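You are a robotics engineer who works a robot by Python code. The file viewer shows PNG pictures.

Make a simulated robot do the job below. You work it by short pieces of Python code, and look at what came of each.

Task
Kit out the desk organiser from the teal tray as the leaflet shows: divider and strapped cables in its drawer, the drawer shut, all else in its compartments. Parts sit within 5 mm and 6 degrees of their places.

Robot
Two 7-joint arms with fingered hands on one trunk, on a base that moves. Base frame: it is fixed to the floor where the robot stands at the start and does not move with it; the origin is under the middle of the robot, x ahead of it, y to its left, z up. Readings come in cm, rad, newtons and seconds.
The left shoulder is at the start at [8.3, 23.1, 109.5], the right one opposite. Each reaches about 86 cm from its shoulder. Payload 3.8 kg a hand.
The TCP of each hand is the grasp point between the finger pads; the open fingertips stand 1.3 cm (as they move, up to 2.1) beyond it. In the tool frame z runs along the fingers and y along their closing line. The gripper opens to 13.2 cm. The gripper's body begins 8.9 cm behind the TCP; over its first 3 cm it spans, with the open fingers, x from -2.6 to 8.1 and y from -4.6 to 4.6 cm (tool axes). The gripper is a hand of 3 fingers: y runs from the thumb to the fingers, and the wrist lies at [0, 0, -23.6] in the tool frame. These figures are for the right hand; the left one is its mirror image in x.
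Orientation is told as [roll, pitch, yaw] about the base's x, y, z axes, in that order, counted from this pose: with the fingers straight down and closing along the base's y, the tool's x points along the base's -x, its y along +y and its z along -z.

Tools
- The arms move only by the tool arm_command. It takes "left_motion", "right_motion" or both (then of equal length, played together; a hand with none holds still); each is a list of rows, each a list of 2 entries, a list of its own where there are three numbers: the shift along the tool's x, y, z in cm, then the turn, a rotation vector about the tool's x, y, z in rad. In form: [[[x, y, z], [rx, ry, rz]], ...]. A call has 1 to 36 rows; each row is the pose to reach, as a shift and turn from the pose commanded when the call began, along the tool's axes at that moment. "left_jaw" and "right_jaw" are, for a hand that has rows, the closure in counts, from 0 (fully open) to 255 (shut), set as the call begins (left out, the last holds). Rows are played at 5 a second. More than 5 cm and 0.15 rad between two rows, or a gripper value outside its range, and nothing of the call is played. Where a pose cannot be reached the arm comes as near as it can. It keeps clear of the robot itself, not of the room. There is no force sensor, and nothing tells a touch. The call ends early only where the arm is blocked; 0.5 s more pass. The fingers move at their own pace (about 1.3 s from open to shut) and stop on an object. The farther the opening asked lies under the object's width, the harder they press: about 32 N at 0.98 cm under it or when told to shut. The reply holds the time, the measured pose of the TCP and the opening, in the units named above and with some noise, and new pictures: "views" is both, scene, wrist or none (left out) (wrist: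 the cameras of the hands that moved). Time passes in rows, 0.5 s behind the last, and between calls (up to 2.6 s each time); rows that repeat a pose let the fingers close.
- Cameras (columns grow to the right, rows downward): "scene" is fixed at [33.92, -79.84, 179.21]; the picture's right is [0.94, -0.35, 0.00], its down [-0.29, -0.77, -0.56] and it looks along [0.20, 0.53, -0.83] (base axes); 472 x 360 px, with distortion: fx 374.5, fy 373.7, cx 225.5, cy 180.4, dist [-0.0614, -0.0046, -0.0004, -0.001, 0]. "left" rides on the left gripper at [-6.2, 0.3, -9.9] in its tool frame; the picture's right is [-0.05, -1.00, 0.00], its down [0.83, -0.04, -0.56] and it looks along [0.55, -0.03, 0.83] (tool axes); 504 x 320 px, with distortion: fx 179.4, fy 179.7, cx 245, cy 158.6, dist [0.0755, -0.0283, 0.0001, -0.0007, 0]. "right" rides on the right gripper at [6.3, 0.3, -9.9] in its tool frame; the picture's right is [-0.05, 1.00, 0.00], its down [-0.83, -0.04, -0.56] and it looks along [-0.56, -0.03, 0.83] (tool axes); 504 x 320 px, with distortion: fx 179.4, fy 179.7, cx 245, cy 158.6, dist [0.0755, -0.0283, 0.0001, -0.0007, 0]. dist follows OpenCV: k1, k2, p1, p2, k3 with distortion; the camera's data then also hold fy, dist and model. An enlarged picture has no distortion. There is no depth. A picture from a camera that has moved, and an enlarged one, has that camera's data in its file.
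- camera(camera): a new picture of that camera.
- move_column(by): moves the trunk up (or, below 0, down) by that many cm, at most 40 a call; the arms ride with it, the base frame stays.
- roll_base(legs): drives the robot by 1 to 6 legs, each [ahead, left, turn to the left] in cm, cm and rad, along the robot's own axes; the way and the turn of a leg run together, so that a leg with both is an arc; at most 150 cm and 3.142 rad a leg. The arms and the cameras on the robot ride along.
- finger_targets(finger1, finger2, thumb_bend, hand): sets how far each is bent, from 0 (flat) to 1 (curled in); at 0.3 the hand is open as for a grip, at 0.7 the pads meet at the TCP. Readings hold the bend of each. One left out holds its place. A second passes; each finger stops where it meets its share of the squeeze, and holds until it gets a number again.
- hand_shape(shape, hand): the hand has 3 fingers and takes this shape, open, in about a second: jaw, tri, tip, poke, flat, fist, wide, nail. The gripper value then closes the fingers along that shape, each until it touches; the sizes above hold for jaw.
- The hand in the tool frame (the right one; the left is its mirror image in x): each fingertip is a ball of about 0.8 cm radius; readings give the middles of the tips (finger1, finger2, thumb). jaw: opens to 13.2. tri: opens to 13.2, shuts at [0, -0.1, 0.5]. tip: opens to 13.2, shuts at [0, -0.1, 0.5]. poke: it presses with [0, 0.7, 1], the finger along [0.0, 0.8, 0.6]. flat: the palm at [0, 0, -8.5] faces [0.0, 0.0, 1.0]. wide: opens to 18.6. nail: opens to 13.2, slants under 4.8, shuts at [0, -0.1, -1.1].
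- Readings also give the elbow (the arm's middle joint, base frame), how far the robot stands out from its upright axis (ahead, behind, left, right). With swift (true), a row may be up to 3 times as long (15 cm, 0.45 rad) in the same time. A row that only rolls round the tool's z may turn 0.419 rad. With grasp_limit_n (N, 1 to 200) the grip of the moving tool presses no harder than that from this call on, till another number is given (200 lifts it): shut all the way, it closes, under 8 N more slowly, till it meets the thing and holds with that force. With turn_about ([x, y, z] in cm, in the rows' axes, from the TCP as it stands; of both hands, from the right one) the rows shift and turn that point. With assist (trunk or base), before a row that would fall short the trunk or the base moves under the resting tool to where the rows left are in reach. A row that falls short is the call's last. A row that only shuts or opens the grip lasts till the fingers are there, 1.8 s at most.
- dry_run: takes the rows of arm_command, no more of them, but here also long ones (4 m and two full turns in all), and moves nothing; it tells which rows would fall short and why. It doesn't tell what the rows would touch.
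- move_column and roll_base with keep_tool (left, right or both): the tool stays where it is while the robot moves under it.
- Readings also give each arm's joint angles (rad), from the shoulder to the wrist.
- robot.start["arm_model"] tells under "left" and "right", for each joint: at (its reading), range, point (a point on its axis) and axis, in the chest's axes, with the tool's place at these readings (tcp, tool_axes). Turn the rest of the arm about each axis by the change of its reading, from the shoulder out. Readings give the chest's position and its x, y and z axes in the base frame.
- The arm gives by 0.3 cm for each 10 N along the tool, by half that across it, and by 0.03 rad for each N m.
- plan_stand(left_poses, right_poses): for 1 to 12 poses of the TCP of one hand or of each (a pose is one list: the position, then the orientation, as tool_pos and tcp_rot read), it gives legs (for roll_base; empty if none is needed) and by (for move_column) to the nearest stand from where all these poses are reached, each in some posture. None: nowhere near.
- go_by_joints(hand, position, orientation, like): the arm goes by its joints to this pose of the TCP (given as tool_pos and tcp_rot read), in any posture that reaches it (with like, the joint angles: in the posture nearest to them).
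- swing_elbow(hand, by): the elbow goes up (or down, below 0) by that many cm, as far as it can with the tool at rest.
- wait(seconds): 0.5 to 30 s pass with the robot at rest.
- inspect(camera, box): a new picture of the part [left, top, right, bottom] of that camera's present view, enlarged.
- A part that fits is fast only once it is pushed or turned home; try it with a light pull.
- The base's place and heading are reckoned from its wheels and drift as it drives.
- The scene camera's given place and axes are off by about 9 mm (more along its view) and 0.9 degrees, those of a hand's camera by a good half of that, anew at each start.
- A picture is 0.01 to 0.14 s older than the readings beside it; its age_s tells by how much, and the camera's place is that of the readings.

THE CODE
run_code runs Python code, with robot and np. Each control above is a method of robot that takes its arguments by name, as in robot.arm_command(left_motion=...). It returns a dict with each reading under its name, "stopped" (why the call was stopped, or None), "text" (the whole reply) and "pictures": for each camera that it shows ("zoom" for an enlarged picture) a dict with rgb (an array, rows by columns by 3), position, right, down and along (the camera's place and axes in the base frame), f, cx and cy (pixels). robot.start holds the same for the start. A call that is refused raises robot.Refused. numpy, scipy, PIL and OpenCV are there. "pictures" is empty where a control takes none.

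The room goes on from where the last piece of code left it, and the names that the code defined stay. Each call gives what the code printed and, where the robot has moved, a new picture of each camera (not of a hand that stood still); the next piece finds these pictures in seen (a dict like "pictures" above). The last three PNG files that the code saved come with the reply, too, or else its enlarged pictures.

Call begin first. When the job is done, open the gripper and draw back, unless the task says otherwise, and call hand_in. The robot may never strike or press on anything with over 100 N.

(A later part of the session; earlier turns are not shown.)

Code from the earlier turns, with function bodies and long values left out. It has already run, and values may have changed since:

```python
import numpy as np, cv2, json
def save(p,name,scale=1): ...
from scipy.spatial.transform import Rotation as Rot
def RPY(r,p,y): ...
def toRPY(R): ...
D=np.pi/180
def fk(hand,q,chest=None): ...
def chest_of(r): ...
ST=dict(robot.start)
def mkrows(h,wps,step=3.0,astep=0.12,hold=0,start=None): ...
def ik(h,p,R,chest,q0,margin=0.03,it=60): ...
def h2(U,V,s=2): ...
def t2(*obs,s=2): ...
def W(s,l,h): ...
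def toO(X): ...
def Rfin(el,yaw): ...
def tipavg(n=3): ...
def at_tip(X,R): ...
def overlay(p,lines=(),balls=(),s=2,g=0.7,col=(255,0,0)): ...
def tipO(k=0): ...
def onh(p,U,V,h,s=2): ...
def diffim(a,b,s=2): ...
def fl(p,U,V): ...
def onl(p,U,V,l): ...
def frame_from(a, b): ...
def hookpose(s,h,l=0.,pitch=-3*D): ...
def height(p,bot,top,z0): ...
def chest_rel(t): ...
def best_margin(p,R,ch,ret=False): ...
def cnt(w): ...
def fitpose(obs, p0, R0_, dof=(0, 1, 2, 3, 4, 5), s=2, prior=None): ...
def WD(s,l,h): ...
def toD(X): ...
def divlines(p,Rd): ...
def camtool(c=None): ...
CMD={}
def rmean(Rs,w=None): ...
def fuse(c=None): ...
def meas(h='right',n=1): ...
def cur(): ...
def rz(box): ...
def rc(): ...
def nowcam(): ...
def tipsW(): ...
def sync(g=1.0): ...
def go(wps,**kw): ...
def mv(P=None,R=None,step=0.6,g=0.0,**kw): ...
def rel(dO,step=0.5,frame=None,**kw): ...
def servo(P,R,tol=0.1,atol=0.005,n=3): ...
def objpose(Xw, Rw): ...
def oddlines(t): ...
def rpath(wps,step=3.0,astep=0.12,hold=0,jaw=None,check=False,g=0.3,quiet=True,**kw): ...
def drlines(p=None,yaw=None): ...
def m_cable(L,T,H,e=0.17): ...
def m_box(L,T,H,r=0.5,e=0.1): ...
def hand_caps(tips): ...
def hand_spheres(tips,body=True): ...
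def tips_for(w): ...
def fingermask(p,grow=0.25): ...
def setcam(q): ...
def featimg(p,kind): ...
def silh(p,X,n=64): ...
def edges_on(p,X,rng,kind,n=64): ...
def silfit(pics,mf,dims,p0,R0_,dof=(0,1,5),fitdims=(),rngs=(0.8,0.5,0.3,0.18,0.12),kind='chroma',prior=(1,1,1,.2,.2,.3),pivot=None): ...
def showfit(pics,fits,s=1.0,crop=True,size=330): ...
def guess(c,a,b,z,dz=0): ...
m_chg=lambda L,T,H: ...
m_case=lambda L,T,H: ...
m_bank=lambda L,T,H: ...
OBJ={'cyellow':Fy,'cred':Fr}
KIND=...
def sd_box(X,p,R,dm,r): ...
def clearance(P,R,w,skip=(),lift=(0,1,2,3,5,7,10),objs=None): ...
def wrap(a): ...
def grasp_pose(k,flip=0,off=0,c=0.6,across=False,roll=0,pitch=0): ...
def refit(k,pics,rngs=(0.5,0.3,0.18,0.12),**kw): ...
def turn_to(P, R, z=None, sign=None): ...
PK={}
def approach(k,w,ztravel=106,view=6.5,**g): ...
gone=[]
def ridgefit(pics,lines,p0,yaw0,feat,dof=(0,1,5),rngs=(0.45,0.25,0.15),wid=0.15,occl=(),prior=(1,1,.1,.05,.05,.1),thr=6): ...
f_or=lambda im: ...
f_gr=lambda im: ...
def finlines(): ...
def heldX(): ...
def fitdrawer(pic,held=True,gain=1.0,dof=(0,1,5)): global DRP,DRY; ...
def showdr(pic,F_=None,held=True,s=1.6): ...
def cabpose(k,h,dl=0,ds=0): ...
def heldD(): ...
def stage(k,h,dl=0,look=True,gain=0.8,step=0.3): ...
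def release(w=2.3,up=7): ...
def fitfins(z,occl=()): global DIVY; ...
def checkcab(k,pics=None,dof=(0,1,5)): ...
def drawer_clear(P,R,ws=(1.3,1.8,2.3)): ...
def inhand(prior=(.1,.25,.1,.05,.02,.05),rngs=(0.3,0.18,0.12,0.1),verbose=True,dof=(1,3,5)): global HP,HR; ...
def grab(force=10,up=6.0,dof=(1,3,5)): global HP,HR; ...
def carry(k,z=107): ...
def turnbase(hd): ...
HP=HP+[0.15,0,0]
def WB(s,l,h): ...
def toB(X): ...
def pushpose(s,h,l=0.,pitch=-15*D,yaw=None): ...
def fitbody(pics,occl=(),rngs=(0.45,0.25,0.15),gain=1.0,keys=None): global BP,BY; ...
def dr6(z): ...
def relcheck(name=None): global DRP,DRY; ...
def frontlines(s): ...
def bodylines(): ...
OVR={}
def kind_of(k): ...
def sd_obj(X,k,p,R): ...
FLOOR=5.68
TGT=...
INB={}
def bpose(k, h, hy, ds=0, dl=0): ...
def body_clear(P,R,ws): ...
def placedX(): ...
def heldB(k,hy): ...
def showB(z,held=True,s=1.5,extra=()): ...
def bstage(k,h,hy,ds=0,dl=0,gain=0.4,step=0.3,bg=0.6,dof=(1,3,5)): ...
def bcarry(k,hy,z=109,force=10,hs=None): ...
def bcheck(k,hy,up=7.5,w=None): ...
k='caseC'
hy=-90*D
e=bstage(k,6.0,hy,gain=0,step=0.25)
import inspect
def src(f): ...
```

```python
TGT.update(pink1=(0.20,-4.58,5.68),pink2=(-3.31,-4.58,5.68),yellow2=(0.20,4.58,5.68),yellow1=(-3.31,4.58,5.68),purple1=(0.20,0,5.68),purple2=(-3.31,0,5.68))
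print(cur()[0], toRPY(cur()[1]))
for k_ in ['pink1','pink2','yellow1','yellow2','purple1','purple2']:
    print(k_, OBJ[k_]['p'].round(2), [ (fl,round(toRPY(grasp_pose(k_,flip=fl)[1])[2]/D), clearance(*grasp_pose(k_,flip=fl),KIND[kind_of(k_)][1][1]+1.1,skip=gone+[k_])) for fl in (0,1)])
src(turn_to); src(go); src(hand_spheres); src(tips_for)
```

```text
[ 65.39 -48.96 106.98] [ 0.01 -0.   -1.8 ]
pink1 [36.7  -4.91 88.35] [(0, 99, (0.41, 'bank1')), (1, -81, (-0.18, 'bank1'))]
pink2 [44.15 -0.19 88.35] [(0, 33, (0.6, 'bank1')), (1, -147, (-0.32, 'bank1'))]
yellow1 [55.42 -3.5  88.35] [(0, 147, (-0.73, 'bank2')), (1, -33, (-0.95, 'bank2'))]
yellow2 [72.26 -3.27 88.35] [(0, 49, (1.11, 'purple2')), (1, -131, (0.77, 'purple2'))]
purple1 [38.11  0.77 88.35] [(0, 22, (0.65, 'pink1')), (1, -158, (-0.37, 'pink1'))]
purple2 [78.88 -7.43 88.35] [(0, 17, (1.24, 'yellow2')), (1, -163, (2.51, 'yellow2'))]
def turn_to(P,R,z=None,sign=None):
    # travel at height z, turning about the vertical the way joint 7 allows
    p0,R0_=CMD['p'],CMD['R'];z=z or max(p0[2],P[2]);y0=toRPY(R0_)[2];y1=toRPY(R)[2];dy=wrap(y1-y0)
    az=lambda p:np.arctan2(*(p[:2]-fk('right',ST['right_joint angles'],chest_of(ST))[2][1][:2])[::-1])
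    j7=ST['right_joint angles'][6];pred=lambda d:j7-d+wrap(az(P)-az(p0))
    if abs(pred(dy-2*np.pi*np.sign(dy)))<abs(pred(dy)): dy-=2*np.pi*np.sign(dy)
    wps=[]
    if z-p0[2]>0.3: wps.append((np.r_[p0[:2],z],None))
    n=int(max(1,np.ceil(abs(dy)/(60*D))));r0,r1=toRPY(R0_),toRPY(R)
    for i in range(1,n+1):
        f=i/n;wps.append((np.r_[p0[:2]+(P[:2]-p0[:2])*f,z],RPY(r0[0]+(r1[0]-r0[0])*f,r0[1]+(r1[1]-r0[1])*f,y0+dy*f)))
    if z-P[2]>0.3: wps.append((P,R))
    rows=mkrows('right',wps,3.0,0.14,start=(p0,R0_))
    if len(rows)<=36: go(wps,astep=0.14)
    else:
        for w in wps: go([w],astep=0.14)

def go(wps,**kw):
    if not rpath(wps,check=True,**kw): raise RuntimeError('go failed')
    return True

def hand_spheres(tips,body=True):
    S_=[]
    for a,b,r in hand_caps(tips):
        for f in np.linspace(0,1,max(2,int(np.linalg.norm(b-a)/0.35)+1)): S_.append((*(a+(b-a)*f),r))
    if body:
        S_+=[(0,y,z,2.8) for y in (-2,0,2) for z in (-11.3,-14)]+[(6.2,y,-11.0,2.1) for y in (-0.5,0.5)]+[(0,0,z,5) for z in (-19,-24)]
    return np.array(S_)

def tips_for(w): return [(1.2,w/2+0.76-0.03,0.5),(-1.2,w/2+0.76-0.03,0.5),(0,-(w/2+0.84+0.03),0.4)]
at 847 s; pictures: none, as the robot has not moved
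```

```python
go([(WB(1,0,21),None)])
k='pink1'
save(approach(k,4.8,109,flip=0,c=0.6),'a.png')
```

```text
NOT DONE: right hand would fall short: row 25, 26, 27, 28 (row 25: joint 1, 7 at its end (1 is at the shoulder); short by 0.7 cm and 1.972 rad; another posture of the arm reaches the last pose; with assist the robot looks for a place from which the rows are in reach)
Traceback (most recent call last):
  File "code148", line 3, in <module>
    save(approach(k,4.8,109,flip=0,c=0.6),'a.png')
         ~~~~~~~~^^^^^^^^^^^^^^^^^^^^^^^^
  File "code93", line 25, in approach
    turn_to(P+[0,0,max(view,ztravel-P[2])],R,z=max(ztravel,P[2]+view));meas()
    ~~~~~~~^^^^^^^^^^^^^^^^^^^^^^^^^^^^^^^^^^^^^^^^^^^^^^^^^^^^^^^^^^^
  File "code93", line 18, in turn_to
    if len(rows)<=36: go(wps,astep=0.14)
                      ~~^^^^^^^^^^^^^^^^
  File "code78", line 41, in go
    if not rpath(wps,check=True,**kw): raise RuntimeError('go failed')
                                       ^^^^^^^^^^^^^^^^^^^^^^^^^^^^^^^
RuntimeError: go failed
at 849 s; pictures: scene, right
```

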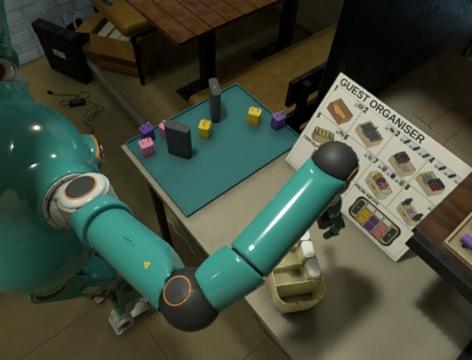

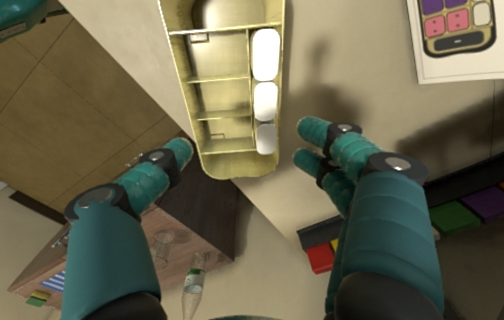

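```python
print(ST['right_joint angles'], [j['range'] for j in robot.start['arm_model']['right']['joints']] if 'joints' in robot.start['arm_model']['right'] else robot.start['arm_model']['right'])
print(CMD['p'],toRPY(CMD['R'])/D, ST.get('right_elbow'))
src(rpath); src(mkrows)
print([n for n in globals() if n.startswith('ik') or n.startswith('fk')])
```

```text
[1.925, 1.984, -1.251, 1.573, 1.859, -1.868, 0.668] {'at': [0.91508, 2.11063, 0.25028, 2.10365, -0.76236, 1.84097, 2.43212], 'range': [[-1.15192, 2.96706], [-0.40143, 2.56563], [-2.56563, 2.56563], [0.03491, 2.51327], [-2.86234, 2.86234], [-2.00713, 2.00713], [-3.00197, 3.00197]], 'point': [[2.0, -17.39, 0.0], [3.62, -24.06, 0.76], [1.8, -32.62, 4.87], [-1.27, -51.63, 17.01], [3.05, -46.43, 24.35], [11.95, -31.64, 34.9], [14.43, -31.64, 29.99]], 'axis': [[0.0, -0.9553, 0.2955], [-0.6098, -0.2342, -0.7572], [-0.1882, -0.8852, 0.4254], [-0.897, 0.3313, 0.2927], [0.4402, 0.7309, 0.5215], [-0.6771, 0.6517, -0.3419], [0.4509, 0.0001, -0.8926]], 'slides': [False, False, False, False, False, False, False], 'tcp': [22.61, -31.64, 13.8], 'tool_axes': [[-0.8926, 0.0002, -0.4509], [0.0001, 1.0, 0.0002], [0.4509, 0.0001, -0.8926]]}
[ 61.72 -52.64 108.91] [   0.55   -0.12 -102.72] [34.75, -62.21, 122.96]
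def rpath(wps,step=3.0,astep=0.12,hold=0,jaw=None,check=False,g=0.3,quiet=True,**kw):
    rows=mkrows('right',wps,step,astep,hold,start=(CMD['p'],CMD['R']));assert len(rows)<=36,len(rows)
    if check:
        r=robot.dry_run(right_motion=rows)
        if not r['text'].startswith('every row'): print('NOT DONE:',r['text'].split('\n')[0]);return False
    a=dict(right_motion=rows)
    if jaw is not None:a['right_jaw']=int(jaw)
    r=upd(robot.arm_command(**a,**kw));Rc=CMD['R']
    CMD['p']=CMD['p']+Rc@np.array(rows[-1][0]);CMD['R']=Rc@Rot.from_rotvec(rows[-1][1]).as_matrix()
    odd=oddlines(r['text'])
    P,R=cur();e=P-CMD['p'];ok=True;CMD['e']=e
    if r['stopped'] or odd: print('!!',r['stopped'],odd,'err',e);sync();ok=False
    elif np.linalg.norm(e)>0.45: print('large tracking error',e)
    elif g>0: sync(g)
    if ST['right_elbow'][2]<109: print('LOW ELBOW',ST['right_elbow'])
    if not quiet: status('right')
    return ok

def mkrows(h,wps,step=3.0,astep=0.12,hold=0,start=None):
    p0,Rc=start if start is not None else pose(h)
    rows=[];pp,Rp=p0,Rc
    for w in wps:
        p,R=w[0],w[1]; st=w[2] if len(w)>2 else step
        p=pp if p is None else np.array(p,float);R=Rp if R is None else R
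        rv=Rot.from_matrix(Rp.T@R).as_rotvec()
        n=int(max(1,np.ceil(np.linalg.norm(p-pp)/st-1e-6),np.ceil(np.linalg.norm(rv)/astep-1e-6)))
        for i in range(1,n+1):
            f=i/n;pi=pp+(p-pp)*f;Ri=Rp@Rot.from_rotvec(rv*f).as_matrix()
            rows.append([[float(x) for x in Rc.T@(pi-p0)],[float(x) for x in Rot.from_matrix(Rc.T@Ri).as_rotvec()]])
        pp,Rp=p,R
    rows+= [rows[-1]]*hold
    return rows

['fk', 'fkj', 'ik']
at 849 s; pictures: none, as the robot has not moved
```

```python
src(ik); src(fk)
def dry(wps,astep=0.14):
    rows=mkrows('right',wps,4.0,astep,0,start=(CMD['p'],CMD['R']))
    if len(rows)>36: rows=mkrows('right',wps,8.0,0.3,0,start=(CMD['p'],CMD['R']))
    return robot.dry_run(right_motion=rows)['text'].split('\n')[0]
P,R=grasp_pose('pink1')
A=(np.array([55,-30,109.]),RPY(0,0,-40*D));B_=(np.array([48,-15,109.]),RPY(0,0,30*D))
print(dry([A]));print(dry([A,B_]));print(dry([A,B_,(np.r_[P[:2],109],R)]));print(dry([A,B_,(np.r_[P[:2],109],R),(P,R)]))
```

```text
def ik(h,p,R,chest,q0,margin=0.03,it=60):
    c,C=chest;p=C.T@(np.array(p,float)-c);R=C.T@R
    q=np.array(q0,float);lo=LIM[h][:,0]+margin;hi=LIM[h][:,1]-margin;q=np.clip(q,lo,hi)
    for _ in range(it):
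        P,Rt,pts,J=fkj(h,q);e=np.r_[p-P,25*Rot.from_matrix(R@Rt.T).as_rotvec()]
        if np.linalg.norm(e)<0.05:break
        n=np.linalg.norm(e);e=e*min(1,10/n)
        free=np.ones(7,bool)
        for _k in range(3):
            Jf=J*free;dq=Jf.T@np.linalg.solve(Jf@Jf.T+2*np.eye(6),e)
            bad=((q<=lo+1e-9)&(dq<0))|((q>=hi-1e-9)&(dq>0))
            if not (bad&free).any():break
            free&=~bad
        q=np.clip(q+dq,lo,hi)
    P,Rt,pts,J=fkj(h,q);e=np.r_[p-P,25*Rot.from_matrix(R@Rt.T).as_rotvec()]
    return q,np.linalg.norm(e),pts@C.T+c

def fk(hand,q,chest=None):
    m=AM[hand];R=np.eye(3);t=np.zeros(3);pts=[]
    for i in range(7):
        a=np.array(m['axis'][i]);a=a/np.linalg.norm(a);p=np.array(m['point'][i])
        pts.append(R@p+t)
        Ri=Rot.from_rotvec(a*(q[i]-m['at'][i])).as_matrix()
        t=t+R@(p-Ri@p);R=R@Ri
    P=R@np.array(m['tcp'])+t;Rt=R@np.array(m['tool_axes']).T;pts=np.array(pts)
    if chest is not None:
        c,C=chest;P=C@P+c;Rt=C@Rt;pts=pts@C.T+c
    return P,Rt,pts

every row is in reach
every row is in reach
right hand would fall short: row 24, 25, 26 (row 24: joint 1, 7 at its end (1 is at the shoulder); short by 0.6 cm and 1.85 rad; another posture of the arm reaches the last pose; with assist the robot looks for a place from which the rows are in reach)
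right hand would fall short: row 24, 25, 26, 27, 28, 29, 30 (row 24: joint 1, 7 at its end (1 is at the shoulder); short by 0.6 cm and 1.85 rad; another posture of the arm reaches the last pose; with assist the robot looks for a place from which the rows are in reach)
at 849 s; pictures: scene
```

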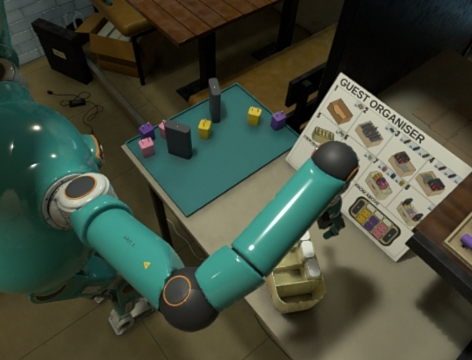

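```python
ch=chest_of(ST);print(ch[0])
def trace(wps,n=6):
    q=np.array(ST['right_joint angles']);p0,R0_=CMD['p'],CMD['R']
    for p1,R1 in wps:
        rv=Rot.from_matrix(R0_.T@R1).as_rotvec()
        for i in range(1,n+1):
            f=i/n;q,e,pts=ik('right',p0+(p1-p0)*f,R0_@Rot.from_rotvec(rv*f).as_matrix(),ch,q)
        print(np.round(p1,1),round(toRPY(R1)[2]/D),q.round(2),round(e,2),'elbow',pts[3].round(0));p0,R0_=p1,R1
trace([A,B_,(np.r_[P[:2],109],R),(P+[0,0,6.5],R),(P,R)])
for z in (107,105,103,101):
    print(z,dry([A,B_,(np.r_[42,-12,109.],RPY(0,0,80*D)),(np.r_[P[:2],z],R),(P,R)]))
```

```text
[  9.12 -13.97 111.85]
[ 55. -30. 109.] -40 [ 2.04  1.65 -1.14  1.99  2.03 -1.84  0.37] 0.0 elbow [ 43. -56. 124.]
[ 48. -15. 109.] 30 [ 2.09  1.2  -1.04  2.02  2.05 -1.82 -0.34] 0.0 elbow [ 51. -43. 124.]
[ 36.7  -4.9 109. ] 99 [ 2.14  0.74 -0.93  2.01  2.03 -1.84 -1.08] 0.0 elbow [ 52. -29. 124.]
[36.7 -4.9 99.8] 99 [ 1.98  0.72 -1.05  2.16  1.84 -1.72 -1.04] 0.05 elbow [ 53. -29. 118.]
[36.7 -4.9 93.2] 99 [ 1.87  0.7  -1.16  2.21  1.67 -1.65 -1.03] 0.02 elbow [ 54. -29. 114.]
107 right hand would fall short: row 24, 25, 26, 27, 28, 29, 30, 31 (row 24: joint 1, 7 at its end (1 is at the shoulder); short by 0.4 cm and 1.868 rad; another posture of the arm reaches the last pose; with assist the robot looks for a place from which the rows are in reach)
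105 right hand would fall short: row 24, 25, 26, 27, 28, 29, 30 (row 24: joint 1, 7 at its end (1 is at the shoulder); short by 0.4 cm and 1.868 rad; another posture of the arm reaches the last pose; with assist the robot looks for a place from which the rows are in reach)
103 right hand would fall short: row 24, 25, 26, 27, 28, 29, 30 (row 24: joint 1, 7 at its end (1 is at the shoulder); short by 0.4 cm and 1.868 rad; another posture of the arm reaches the last pose; with assist the robot looks for a place from which the rows are in reach)
101 right hand would fall short: row 24, 25, 26, 27, 28, 29 (row 24: joint 1, 7 at its end (1 is at the shoulder); short by 0.4 cm and 1.868 rad; another posture of the arm reaches the last pose; with assist the robot looks for a place from which the rows are in reach)
at 849 s; pictures: scene
```

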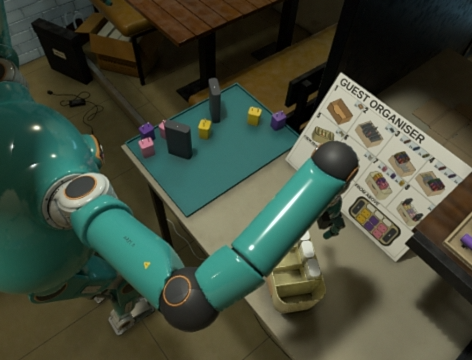

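```python
_s=inspect.getsource(turn_to).replace("if len(rows)<=36: go(wps,astep=0.14)","if len(rows)<=36 and abs(dy)<170*D: go(wps,astep=0.14)")
exec(_s,globals())
save(approach(k,4.8,109,flip=0,c=0.6),'a.png')
```

```text
refit pink1 d [-0.02 -0.01  0.  ] dyaw -1.7 res 0.033 [64] 
 refit pink1 d [ 0.05 -0.01  0.  ] dyaw -0.6 res 0.022 [64, 64] 
 clearance (0.21, 'bank1')
servo err [-0.04  0.02  0.09] 0.04 n 1
 at grasp err [ 0.01 -0.01  0.  ]
 tips in object [[-1.18, 3.23, 4.43], [1.18, 3.21, 4.34], [0.07, -3.35, 4.55]]
at 863 s; pictures: scene, right, a.png
```

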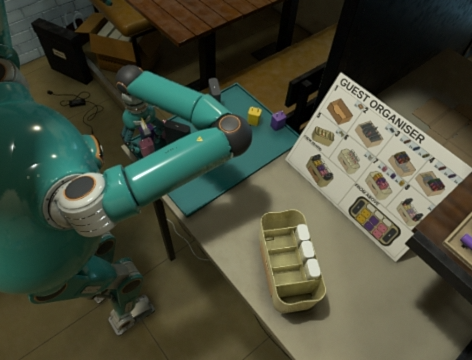

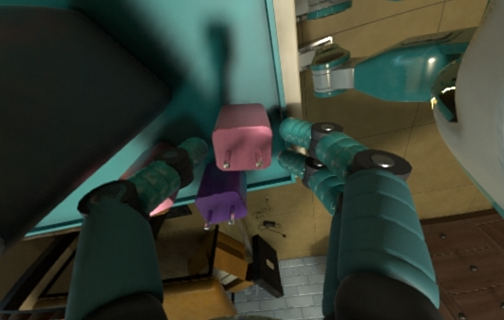

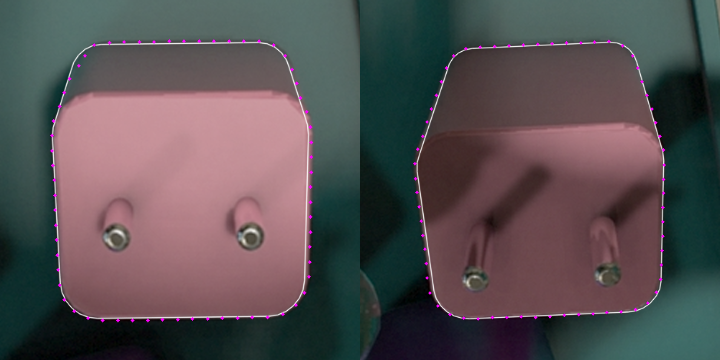

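```python
hy=0.0
im=bcarry(k,hy,z=109,force=10,hs=(0,0.2,0.3,0.4,0.6,0.8))
e=bstage(k,11.8,hy,step=0.8);print(e)
save(im,'a.png');save(showB(PK['zd']),'b.png')
```

```text
width 3.59 [[1.22, 2.45, 0.49], [-1.21, 2.49, 0.52], [-0.01, -2.45, 0.33]]
 inhand change [ 0.   -0.01  0.  ] [-0.39  0.    0.52] res 0.019 [41] w 3.59
[(5.68, (-0.21, 'wall')), (5.88, (-0.03, 'wall')), (5.98, (0.07, 'wall')), (6.08, (0.15, 'caseA')), (6.28, (0.17, 'caseA')), (6.48, (0.18, 'caseA'))]
 h=11.8: held [ 0.12 -0.01 11.7 ] rot [ 1.6 -0.3  0.6] | body d [-0.03  0.02] -0.1 [108] | inhand -0.06 1.6 0.5 [42] w 3.24
[ 0.12 -0.01 -0.1 ]
at 875 s; pictures: scene, right, a.png, b.png
```

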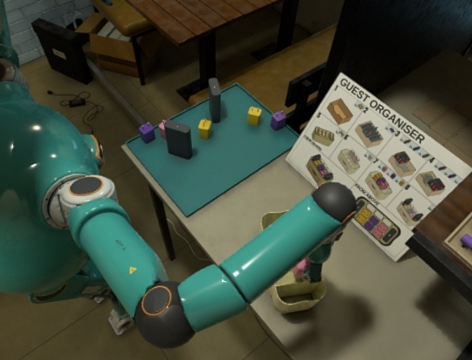

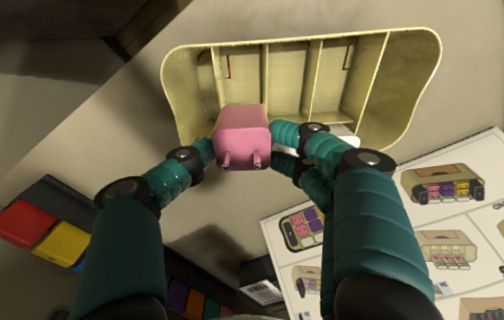

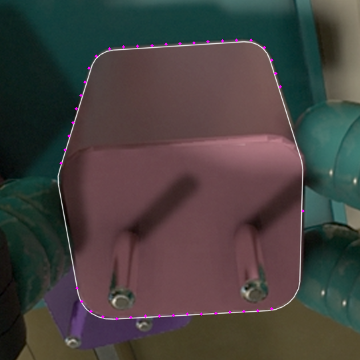

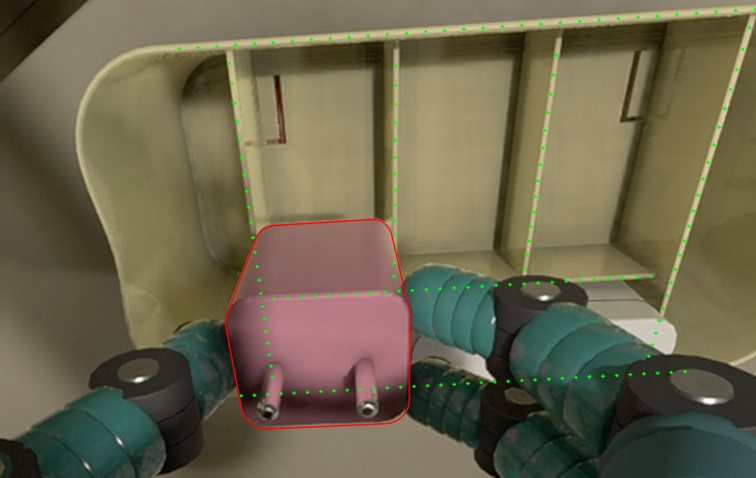

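```python
print(ST['right_fingertips'],ST['right_gripper_width'],HP)
e=bstage(k,10.0,hy,step=0.5);print(e,ST['right_fingertips'])
e=bstage(k,9.0,hy,step=0.3);print(e,ST['right_fingertips'])
save(showB(PK['zd']),'b.png')
```

```text
[[1.22, 2.43, 0.48], [-1.15, 2.33, 0.51], [-0.02, -2.63, 0.53]] 3.24 [-0.02  0.05  4.9 ]
 h=10.0: held [-0.02 -0.08  9.96] rot [-0.7  0.3 -0.6] | body d [-0.01  0.13] -0.05 [102] | inhand 0.0 -0.9 -0.4 [42] w 3.45
[-0.02 -0.08 -0.04] [[1.22, 2.43, 0.48], [-1.15, 2.33, 0.51], [0.03, -2.67, 0.39]]
 h=9.0: held [-0.1   0.01  8.95] rot [0.1 0.2 0. ] | body d [-0.07  0.05] -0.04 [96] | inhand -0.0 0.2 0.2 [41] w 3.45
[-0.1   0.01 -0.05] [[1.22, 2.43, 0.48], [-1.15, 2.33, 0.51], [0.03, -2.67, 0.39]]
at 878 s; pictures: scene, right, b.png
```

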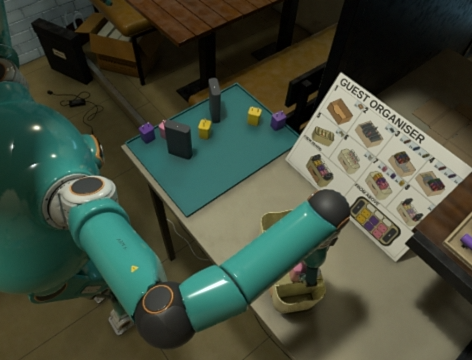

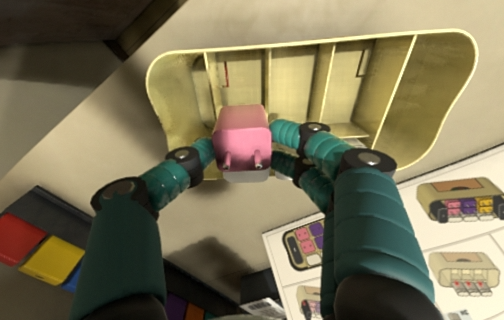

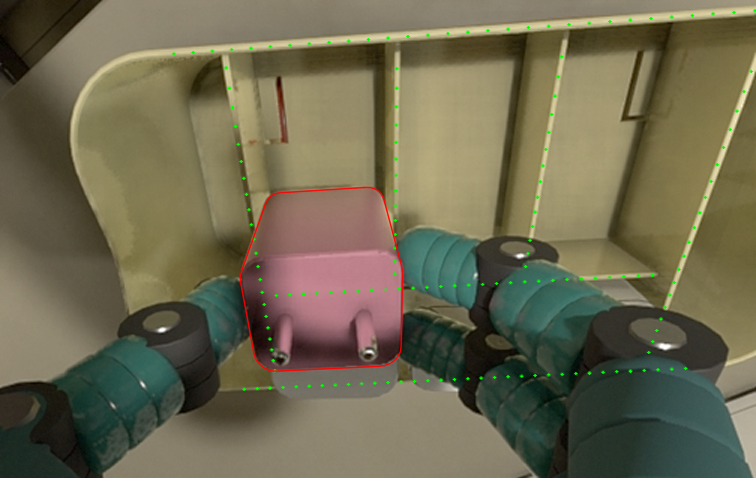

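```python
e=bstage(k,7.6,hy,step=0.35);print(e)
e=bstage(k,6.6,hy,step=0.3);print(e)
e=bstage(k,6.05,hy,gain=0,step=0.25);print(e)
save(bcheck(k,hy),'c.png')
```

```text
h=7.6: held [-0.14 -0.04  7.51] rot [ 0.3  0.2 -0.1] | body d [-0.09 -0.08] -0.14 [89] | inhand 0.0 0.2 -0.1 [40] w 3.45
[-0.14 -0.04 -0.09]
 h=6.6: held [0.12 0.03 6.61] rot [-0.2 -0.4 -0.2] | body d [0.02 0.06] 0.06 [88] | inhand 0.02 -0.5 -0.2 [39] w 3.45
[0.12 0.03 0.01]
 h=6.05: held [0.03 0.02 6.07] rot [ 0.4 -0.2  0.1] | body d [0.06 0.  ] -0.01 [84] | inhand 0.0 0.1 -0.1 [40] w 3.45
[0.03 0.02 0.02]
 body d [ 0.05 -0.02] -0.04 [98]
at 889 s; pictures: scene, right, c.png
```

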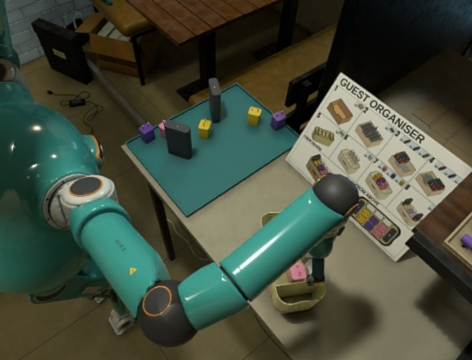

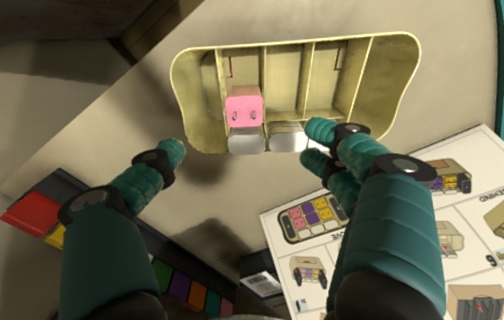

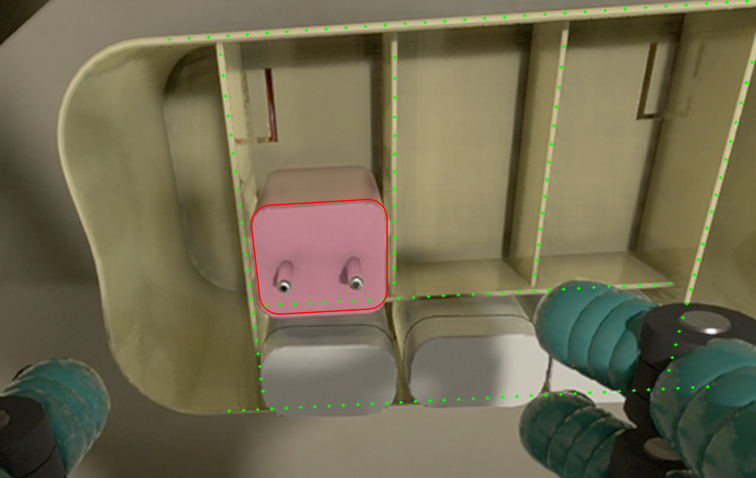

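```python
go([(np.r_[CMD['p'][:2],109],None)])
k='pink2'
save(approach(k,4.8,109,flip=0,c=0.6),'a.png')
```

```text
refit pink2 d [ 0.05 -0.07  0.  ] dyaw 0.2 res 0.022 [64] 
 refit pink2 d [-0.04  0.    0.  ] dyaw 0.2 res 0.029 [64, 64] 
 clearance (0.6, 'bank1')
servo err [ 0.03 -0.1  -0.06] 0.14 n 0
 at grasp err [-0.04  0.01  0.07]
 tips in object [[-1.3, 3.26, 4.43], [1.22, 3.2, 4.47], [-0.05, -3.28, 4.61]]
at 901 s; pictures: scene, right, a.png
```

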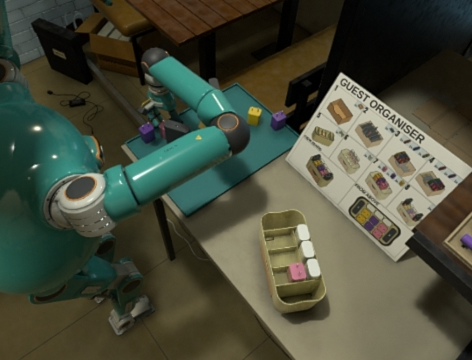

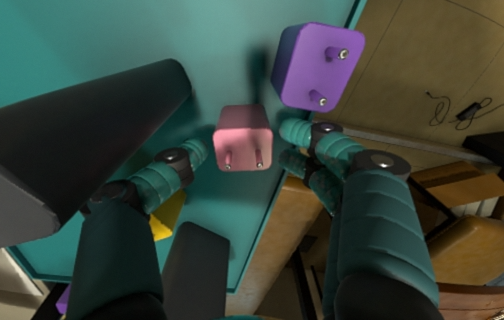

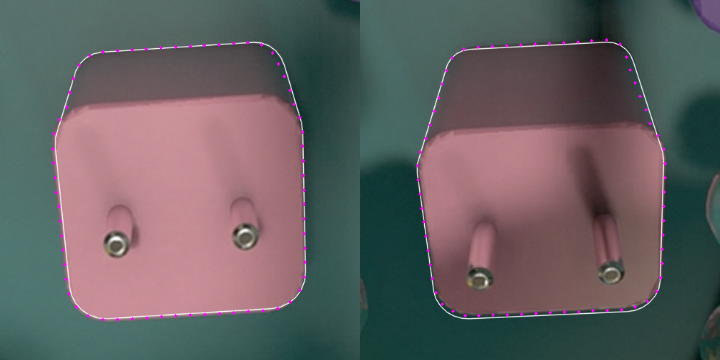

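```python
hy=0.0
im=bcarry(k,hy,z=109,force=10,hs=(0,0.2,0.3,0.4,0.6,0.8,1.0))
e=bstage(k,12.0,hy,step=0.8);print(e)
e=bstage(k,11.1,hy,step=0.4);print(e)
save(im,'a.png');save(showB(PK['zd']),'b.png')
```

```text
width 3.36 [[1.23, 2.51, 0.48], [-1.21, 2.49, 0.48], [-0.02, -2.49, 0.25]]
 inhand change [0.   0.02 0.  ] [-0.08  0.   -0.19] res 0.014 [41] w 3.36
[(5.68, (-0.17, 'wall')), (5.88, (0.02, 'wall')), (5.98, (0.1, 'rim')), (6.08, (0.15, 'rim')), (6.28, (0.25, 'rim')), (6.48, (0.39, 'rim')), (6.68, (0.47, 'pink1'))]
 h=12.0: held [-0.1   0.11 11.98] rot [-0.2  0.1  0.4] | body d [-0.05 -0.03] -0.1 [71] | inhand 0.02 -0.5 0.1 [42] w 3.35
[-0.1   0.11 -0.02]
 h=11.1: held [-0.06  0.02 11.21] rot [-0.4  0.1 -0.8] | body d [-0.    0.09] -0.17 [69] | inhand 0.01 -0.2 -0.7 [41] w 3.35
[-0.06  0.02  0.11]
at 914 s; pictures: scene, right, a.png, b.png
```

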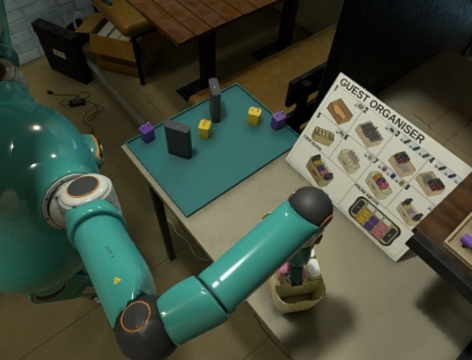

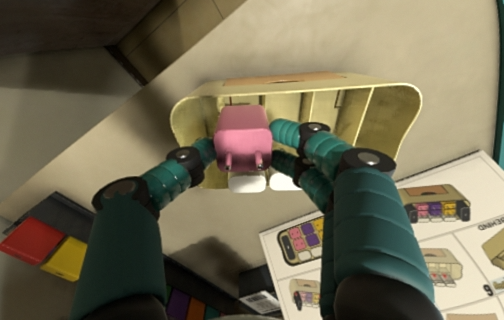

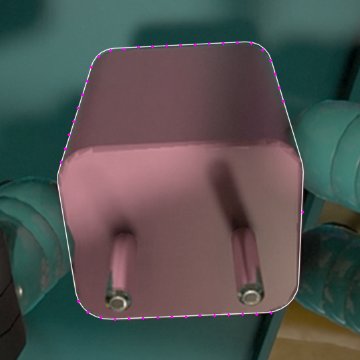

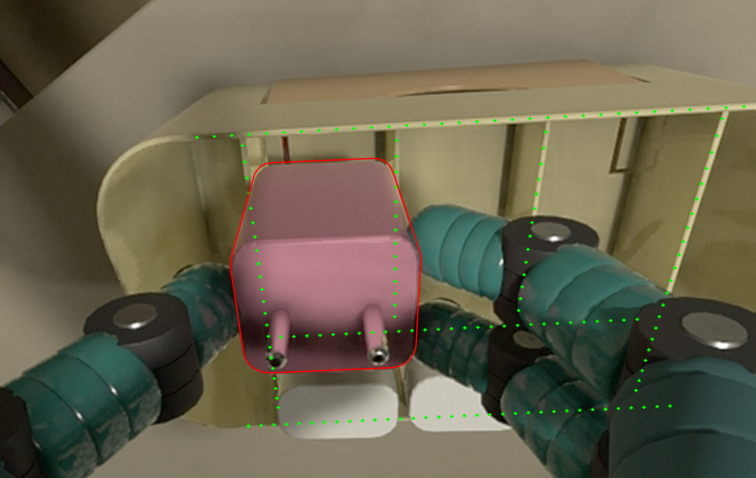

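```python
for h_,st_ in ((10.2,0.25),(9.2,0.3),(7.8,0.35),(6.7,0.3)):
    e=bstage(k,h_,hy,step=st_);print(e)
    if np.abs(e[:2]).max()>0.3 or abs(e[2])>0.3: print('stop');break
save(showB(PK['zd']),'b.png')
```

```text
h=10.2: held [ 0.08  0.07 10.25] rot [ 0.3 -0.   0.5] | body d [-0.06 -0.12] -0.07 [68] | inhand -0.0 0.2 0.3 [41] w 3.35
[0.08 0.07 0.05]
 h=9.2: held [ 0.02 -0.02  9.07] rot [ 0.2 -0.   0.1] | body d [-0.   -0.01] -0.12 [53] | inhand 0.0 -0.0 0.1 [32] w 3.35
[ 0.02 -0.02 -0.13]
 h=7.8: held [0.14 0.01 7.85] rot [ 0.2 -0.1  0.7] | body d [0.01 0.07] -0.12 [50] | inhand 0.01 -0.1 0.5 [39] w 3.35
[0.14 0.01 0.05]
 h=6.7: held [-0.1   0.04  6.59] rot [ 1.   0.1 -1.4] | body d [-0.01 -0.14] 0.02 [41] | inhand -0.0 1.3 -1.1 [11] w 3.35
[-0.1   0.04 -0.11]
at 921 s; pictures: scene, right, b.png
```

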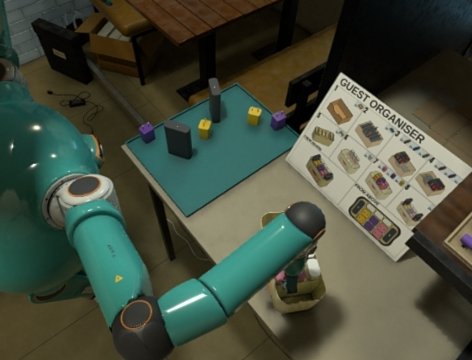

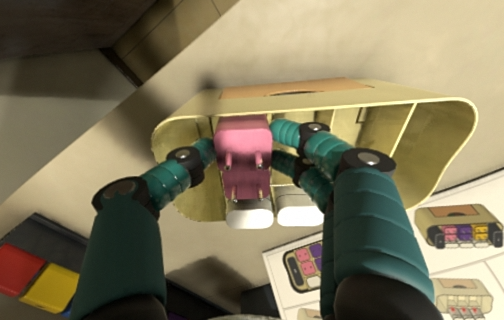

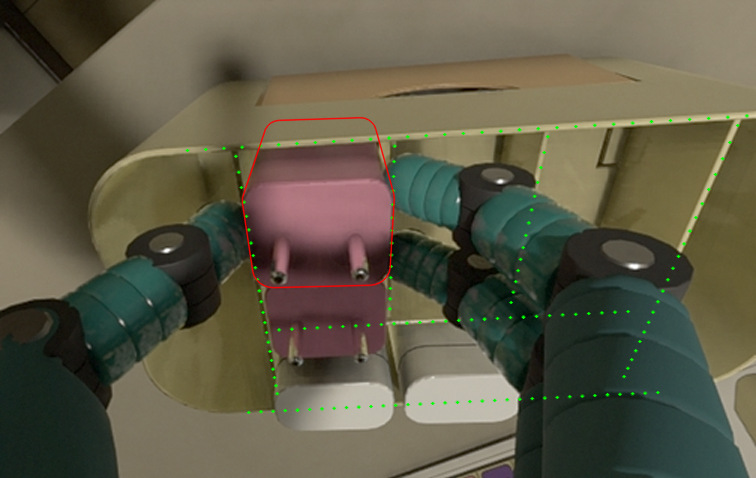

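```python
mv(CMD['p']+[0,0,-0.5],step=0.25);meas();print(heldB(k,hy))
save(bcheck(k,hy),'c.png')
```

```text
(array([-0.02,  0.24,  6.15]), array([ 1.03,  0.16, -1.36]))
 body d [0.06 0.12] 0.06 [60]
at 928 s; pictures: scene, right, c.png
```

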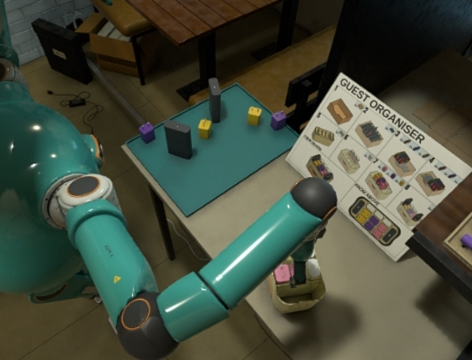

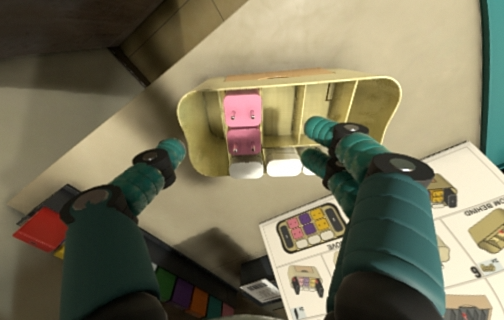

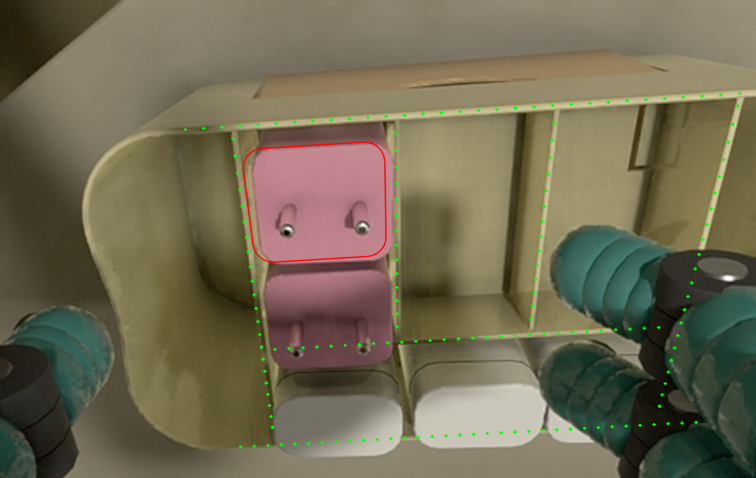

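```python
INB['pink2']['p']=(-3.31,-4.38,5.68)
go([(np.r_[CMD['p'][:2],109],None)])
P,R=grasp_pose('yellow2')
print(dry([(np.r_[P[:2],107],R),(P,R)]))
for fl in (0,1):
  for roll in (-20,-10,0,10,20):
    print(fl,roll,[ (pt,clearance(*grasp_pose('yellow1',flip=fl,roll=roll*D,pitch=pt*D),4.8,skip=gone+['yellow1'])) for pt in (-20,-10,0,10,20)])
for fl in (0,1): print('across',fl,round(toRPY(grasp_pose('yellow1',flip=fl,across=True)[1])[2]/D),clearance(*grasp_pose('yellow1',flip=fl,across=True),4.3,skip=gone+['yellow1']))
```

```text
every row is in reach
0 -20 [(-20, (0.99, 'bank2')), (-10, (0.81, 'bank1')), (0, (0.55, 'bank1')), (10, (0.41, 'bank1')), (20, (-0.06, 'bank1'))]
0 -10 [(-20, (-0.25, 'bank2')), (-10, (-0.33, 'bank2')), (0, (0.01, 'bank2')), (10, (0.82, 'bank2')), (20, (0.93, 'bank1'))]
0 0 [(-20, (-1.36, 'bank2')), (-10, (-1.39, 'bank2')), (0, (-0.73, 'bank2')), (10, (0.17, 'bank2')), (20, (1.01, 'bank2'))]
0 10 [(-20, (-2.22, 'bank2')), (-10, (-1.82, 'bank2')), (0, (-1.1, 'bank2')), (10, (-0.37, 'bank2')), (20, (0.35, 'bank2'))]
0 20 [(-20, (-2.46, 'bank2')), (-10, (-1.92, 'bank2')), (0, (-1.39, 'bank2')), (10, (-0.85, 'bank2')), (20, (-0.32, 'bank2'))]
1 -20 [(-20, (-1.11, 'bank2')), (-10, (-1.64, 'bank2')), (0, (-2.15, 'bank2')), (10, (-2.25, 'bank2')), (20, (-2.17, 'bank2'))]
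1 -10 [(-20, (-0.49, 'bank2')), (-10, (-1.2, 'bank2')), (0, (-1.75, 'bank2')), (10, (-1.7, 'bank2')), (20, (-1.43, 'bank2'))]
1 0 [(-20, (0.17, 'bank2')), (-10, (-0.6, 'bank2')), (0, (-0.94, 'bank2')), (10, (-0.87, 'bank2')), (20, (-0.83, 'bank2'))]
1 10 [(-20, (0.55, 'bank1')), (-10, (0.3, 'bank2')), (0, (0.05, 'bank2')), (10, (0.12, 'bank2')), (20, (0.06, 'bank2'))]
1 20 [(-20, (-0.06, 'bank1')), (-10, (0.35, 'bank1')), (0, (0.76, 'bank1')), (10, (1.0, 'bank2')), (20, (1.05, 'bank2'))]
across 0 -123 (1.3, 'bank2')
across 1 57 (2.19, 'bank1')
at 929 s; pictures: scene, right
```

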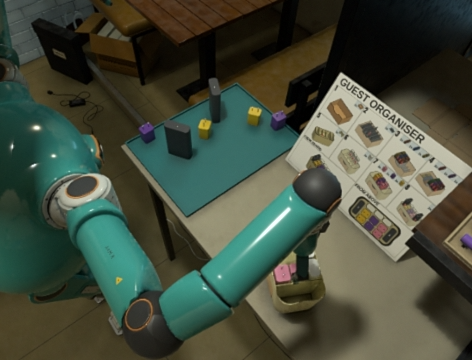

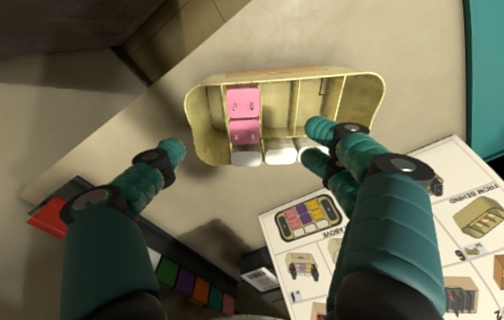

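```python
k='yellow2'
save(approach(k,4.8,108,flip=0,c=0.6),'a.png')
```

```text
refit yellow2 d [-0.08 -0.01  0.  ] dyaw 2.0 res 0.019 [64] 
 refit yellow2 d [-0.   -0.01  0.  ] dyaw 0.0 res 0.013 [64, 64] 
 clearance (1.16, 'purple2')
servo err [-0.03  0.05 -0.13] 0.22 n 1
 at grasp err [-0.11 -0.12 -0.01]
 tips in object [[-1.42, 3.29, 4.38], [1.02, 3.12, 4.42], [-0.15, -3.39, 4.46]]
at 941 s; pictures: scene, right, a.png
```

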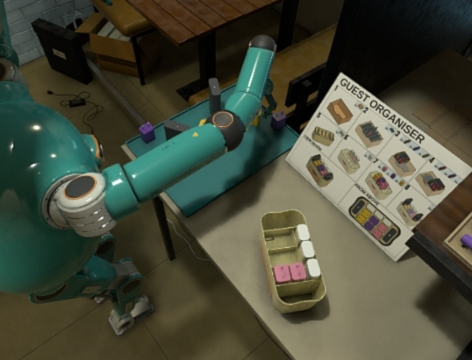

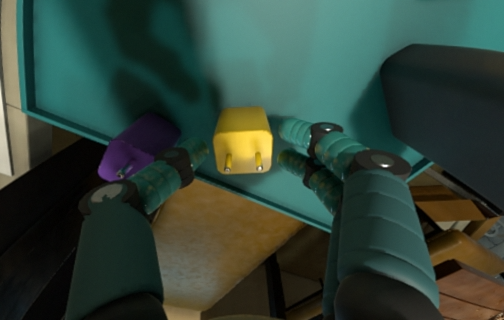

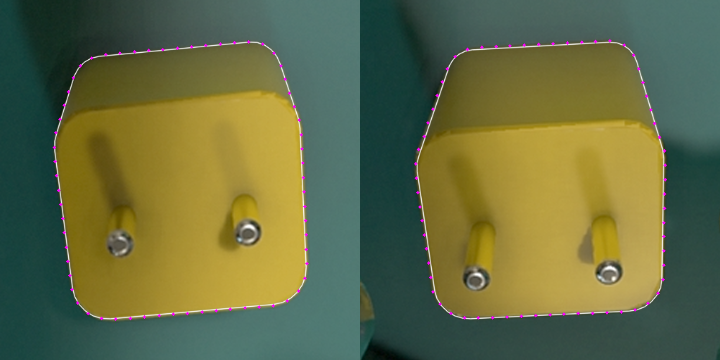

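```python
sync(0.7);servo(PK['P'],PK['R'],tol=0.08,n=3);meas()
print(np.array([(t-OBJ[k]['p'])@OBJ[k]['R'] for t in tipsW()]).round(2).tolist())
hy=0.0
im=bcarry(k,hy,z=109,force=10,hs=(0,0.2,0.3,0.4,0.6,0.8,1.0))
e=bstage(k,11.8,hy,step=0.8);print(e)
save(im,'a.png');save(showB(PK['zd']),'b.png')
```

```text
servo err [-0.03  0.06 -0.07] 0.25 n 2
[[-1.28, 3.26, 4.46], [1.16, 3.08, 4.5], [-0.01, -3.42, 4.53]]
 width 3.43 [[1.2, 2.61, 0.46], [-1.17, 2.49, 0.49], [0.02, -2.55, 0.37]]
 inhand change [0.   0.05 0.  ] [-0.41  0.   -0.31] res 0.008 [33] w 3.44
[(5.68, (-0.23, 'wall')), (5.88, (-0.03, 'wall')), (5.98, (0.07, 'wall')), (6.08, (0.17, 'wall')), (6.28, (0.37, 'wall')), (6.48, (0.57, 'wall')), (6.68, (0.75, 'caseC'))]
 h=11.8: held [-0.11  0.15 11.8 ] rot [-0.3 -0.1 -1. ] | body d [-0.05 -0.  ] -0.04 [60] | inhand 0.01 -0.1 -0.8 [37] w 3.44
[-0.11  0.15  0.  ]
at 955 s; pictures: scene, right, a.png, b.png
```

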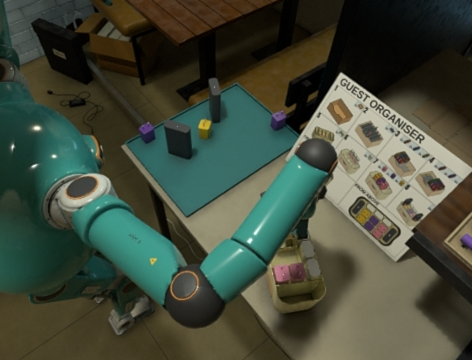

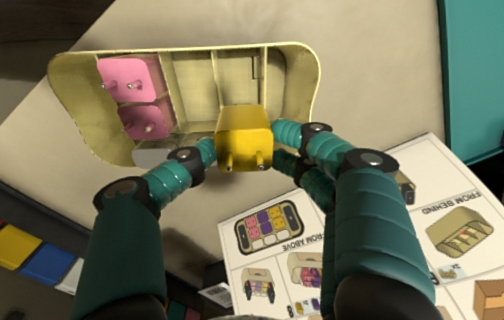

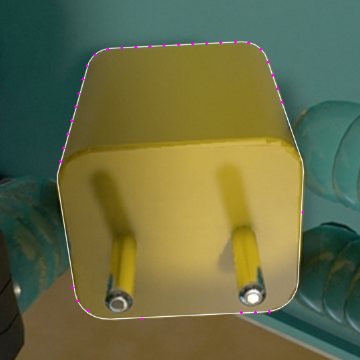

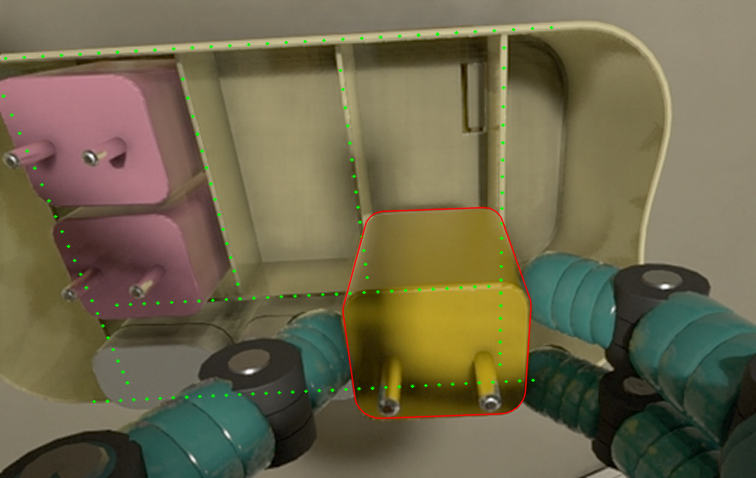

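```python
def descend(k,hy,stages,tol=0.3,**kw):
    for h_,st_ in stages:
        e=bstage(k,h_,hy,step=st_,**kw)
        if np.abs(e[:2]).max()>tol or abs(e[2])>0.3: print('stop',e);return False
    return True
if descend(k,hy,((10.0,0.5),(9.0,0.3),(7.6,0.35),(6.6,0.3),(6.05,0.25))):
    save(bcheck(k,hy),'c.png')
else: save(showB(PK['zd']),'b.png')
```

```text
h=10.0: held [-0.03  0.07  9.91] rot [ 0.9 -0.1 -0.9] | body d [-0.01 -0.04] 0.1 [55] | inhand -0.01 0.6 -0.9 [39] w 3.44
 h=9.0: held [0.03 0.01 9.  ] rot [-1.7  0.  -2.2] | body d [0.07 0.01] 0.11 [52] | inhand 0.05 -1.6 -2.3 [41] w 3.44
 h=7.6: held [-0.08  0.    7.7 ] rot [0.3 0.2 1.4] | body d [0.01 0.  ] 0.11 [53] | inhand -0.02 0.3 1.5 [43] w 3.44
 h=6.6: held [-0.1   0.03  6.65] rot [ 0.9  0.2 -0. ] | body d [-0.07  0.01] 0.02 [56] | inhand -0.03 0.7 -0.1 [43] w 3.44
 h=6.05: held [ 0.08 -0.05  6.18] rot [ 0.8 -0.2 -2. ] | body d [ 0.01 -0.05] 0.02 [49] | inhand -0.04 0.7 -1.9 [38] w 3.47
 body d [-0.02 -0.03] 0.07 [60]
at 968 s; pictures: scene, right, c.png
```

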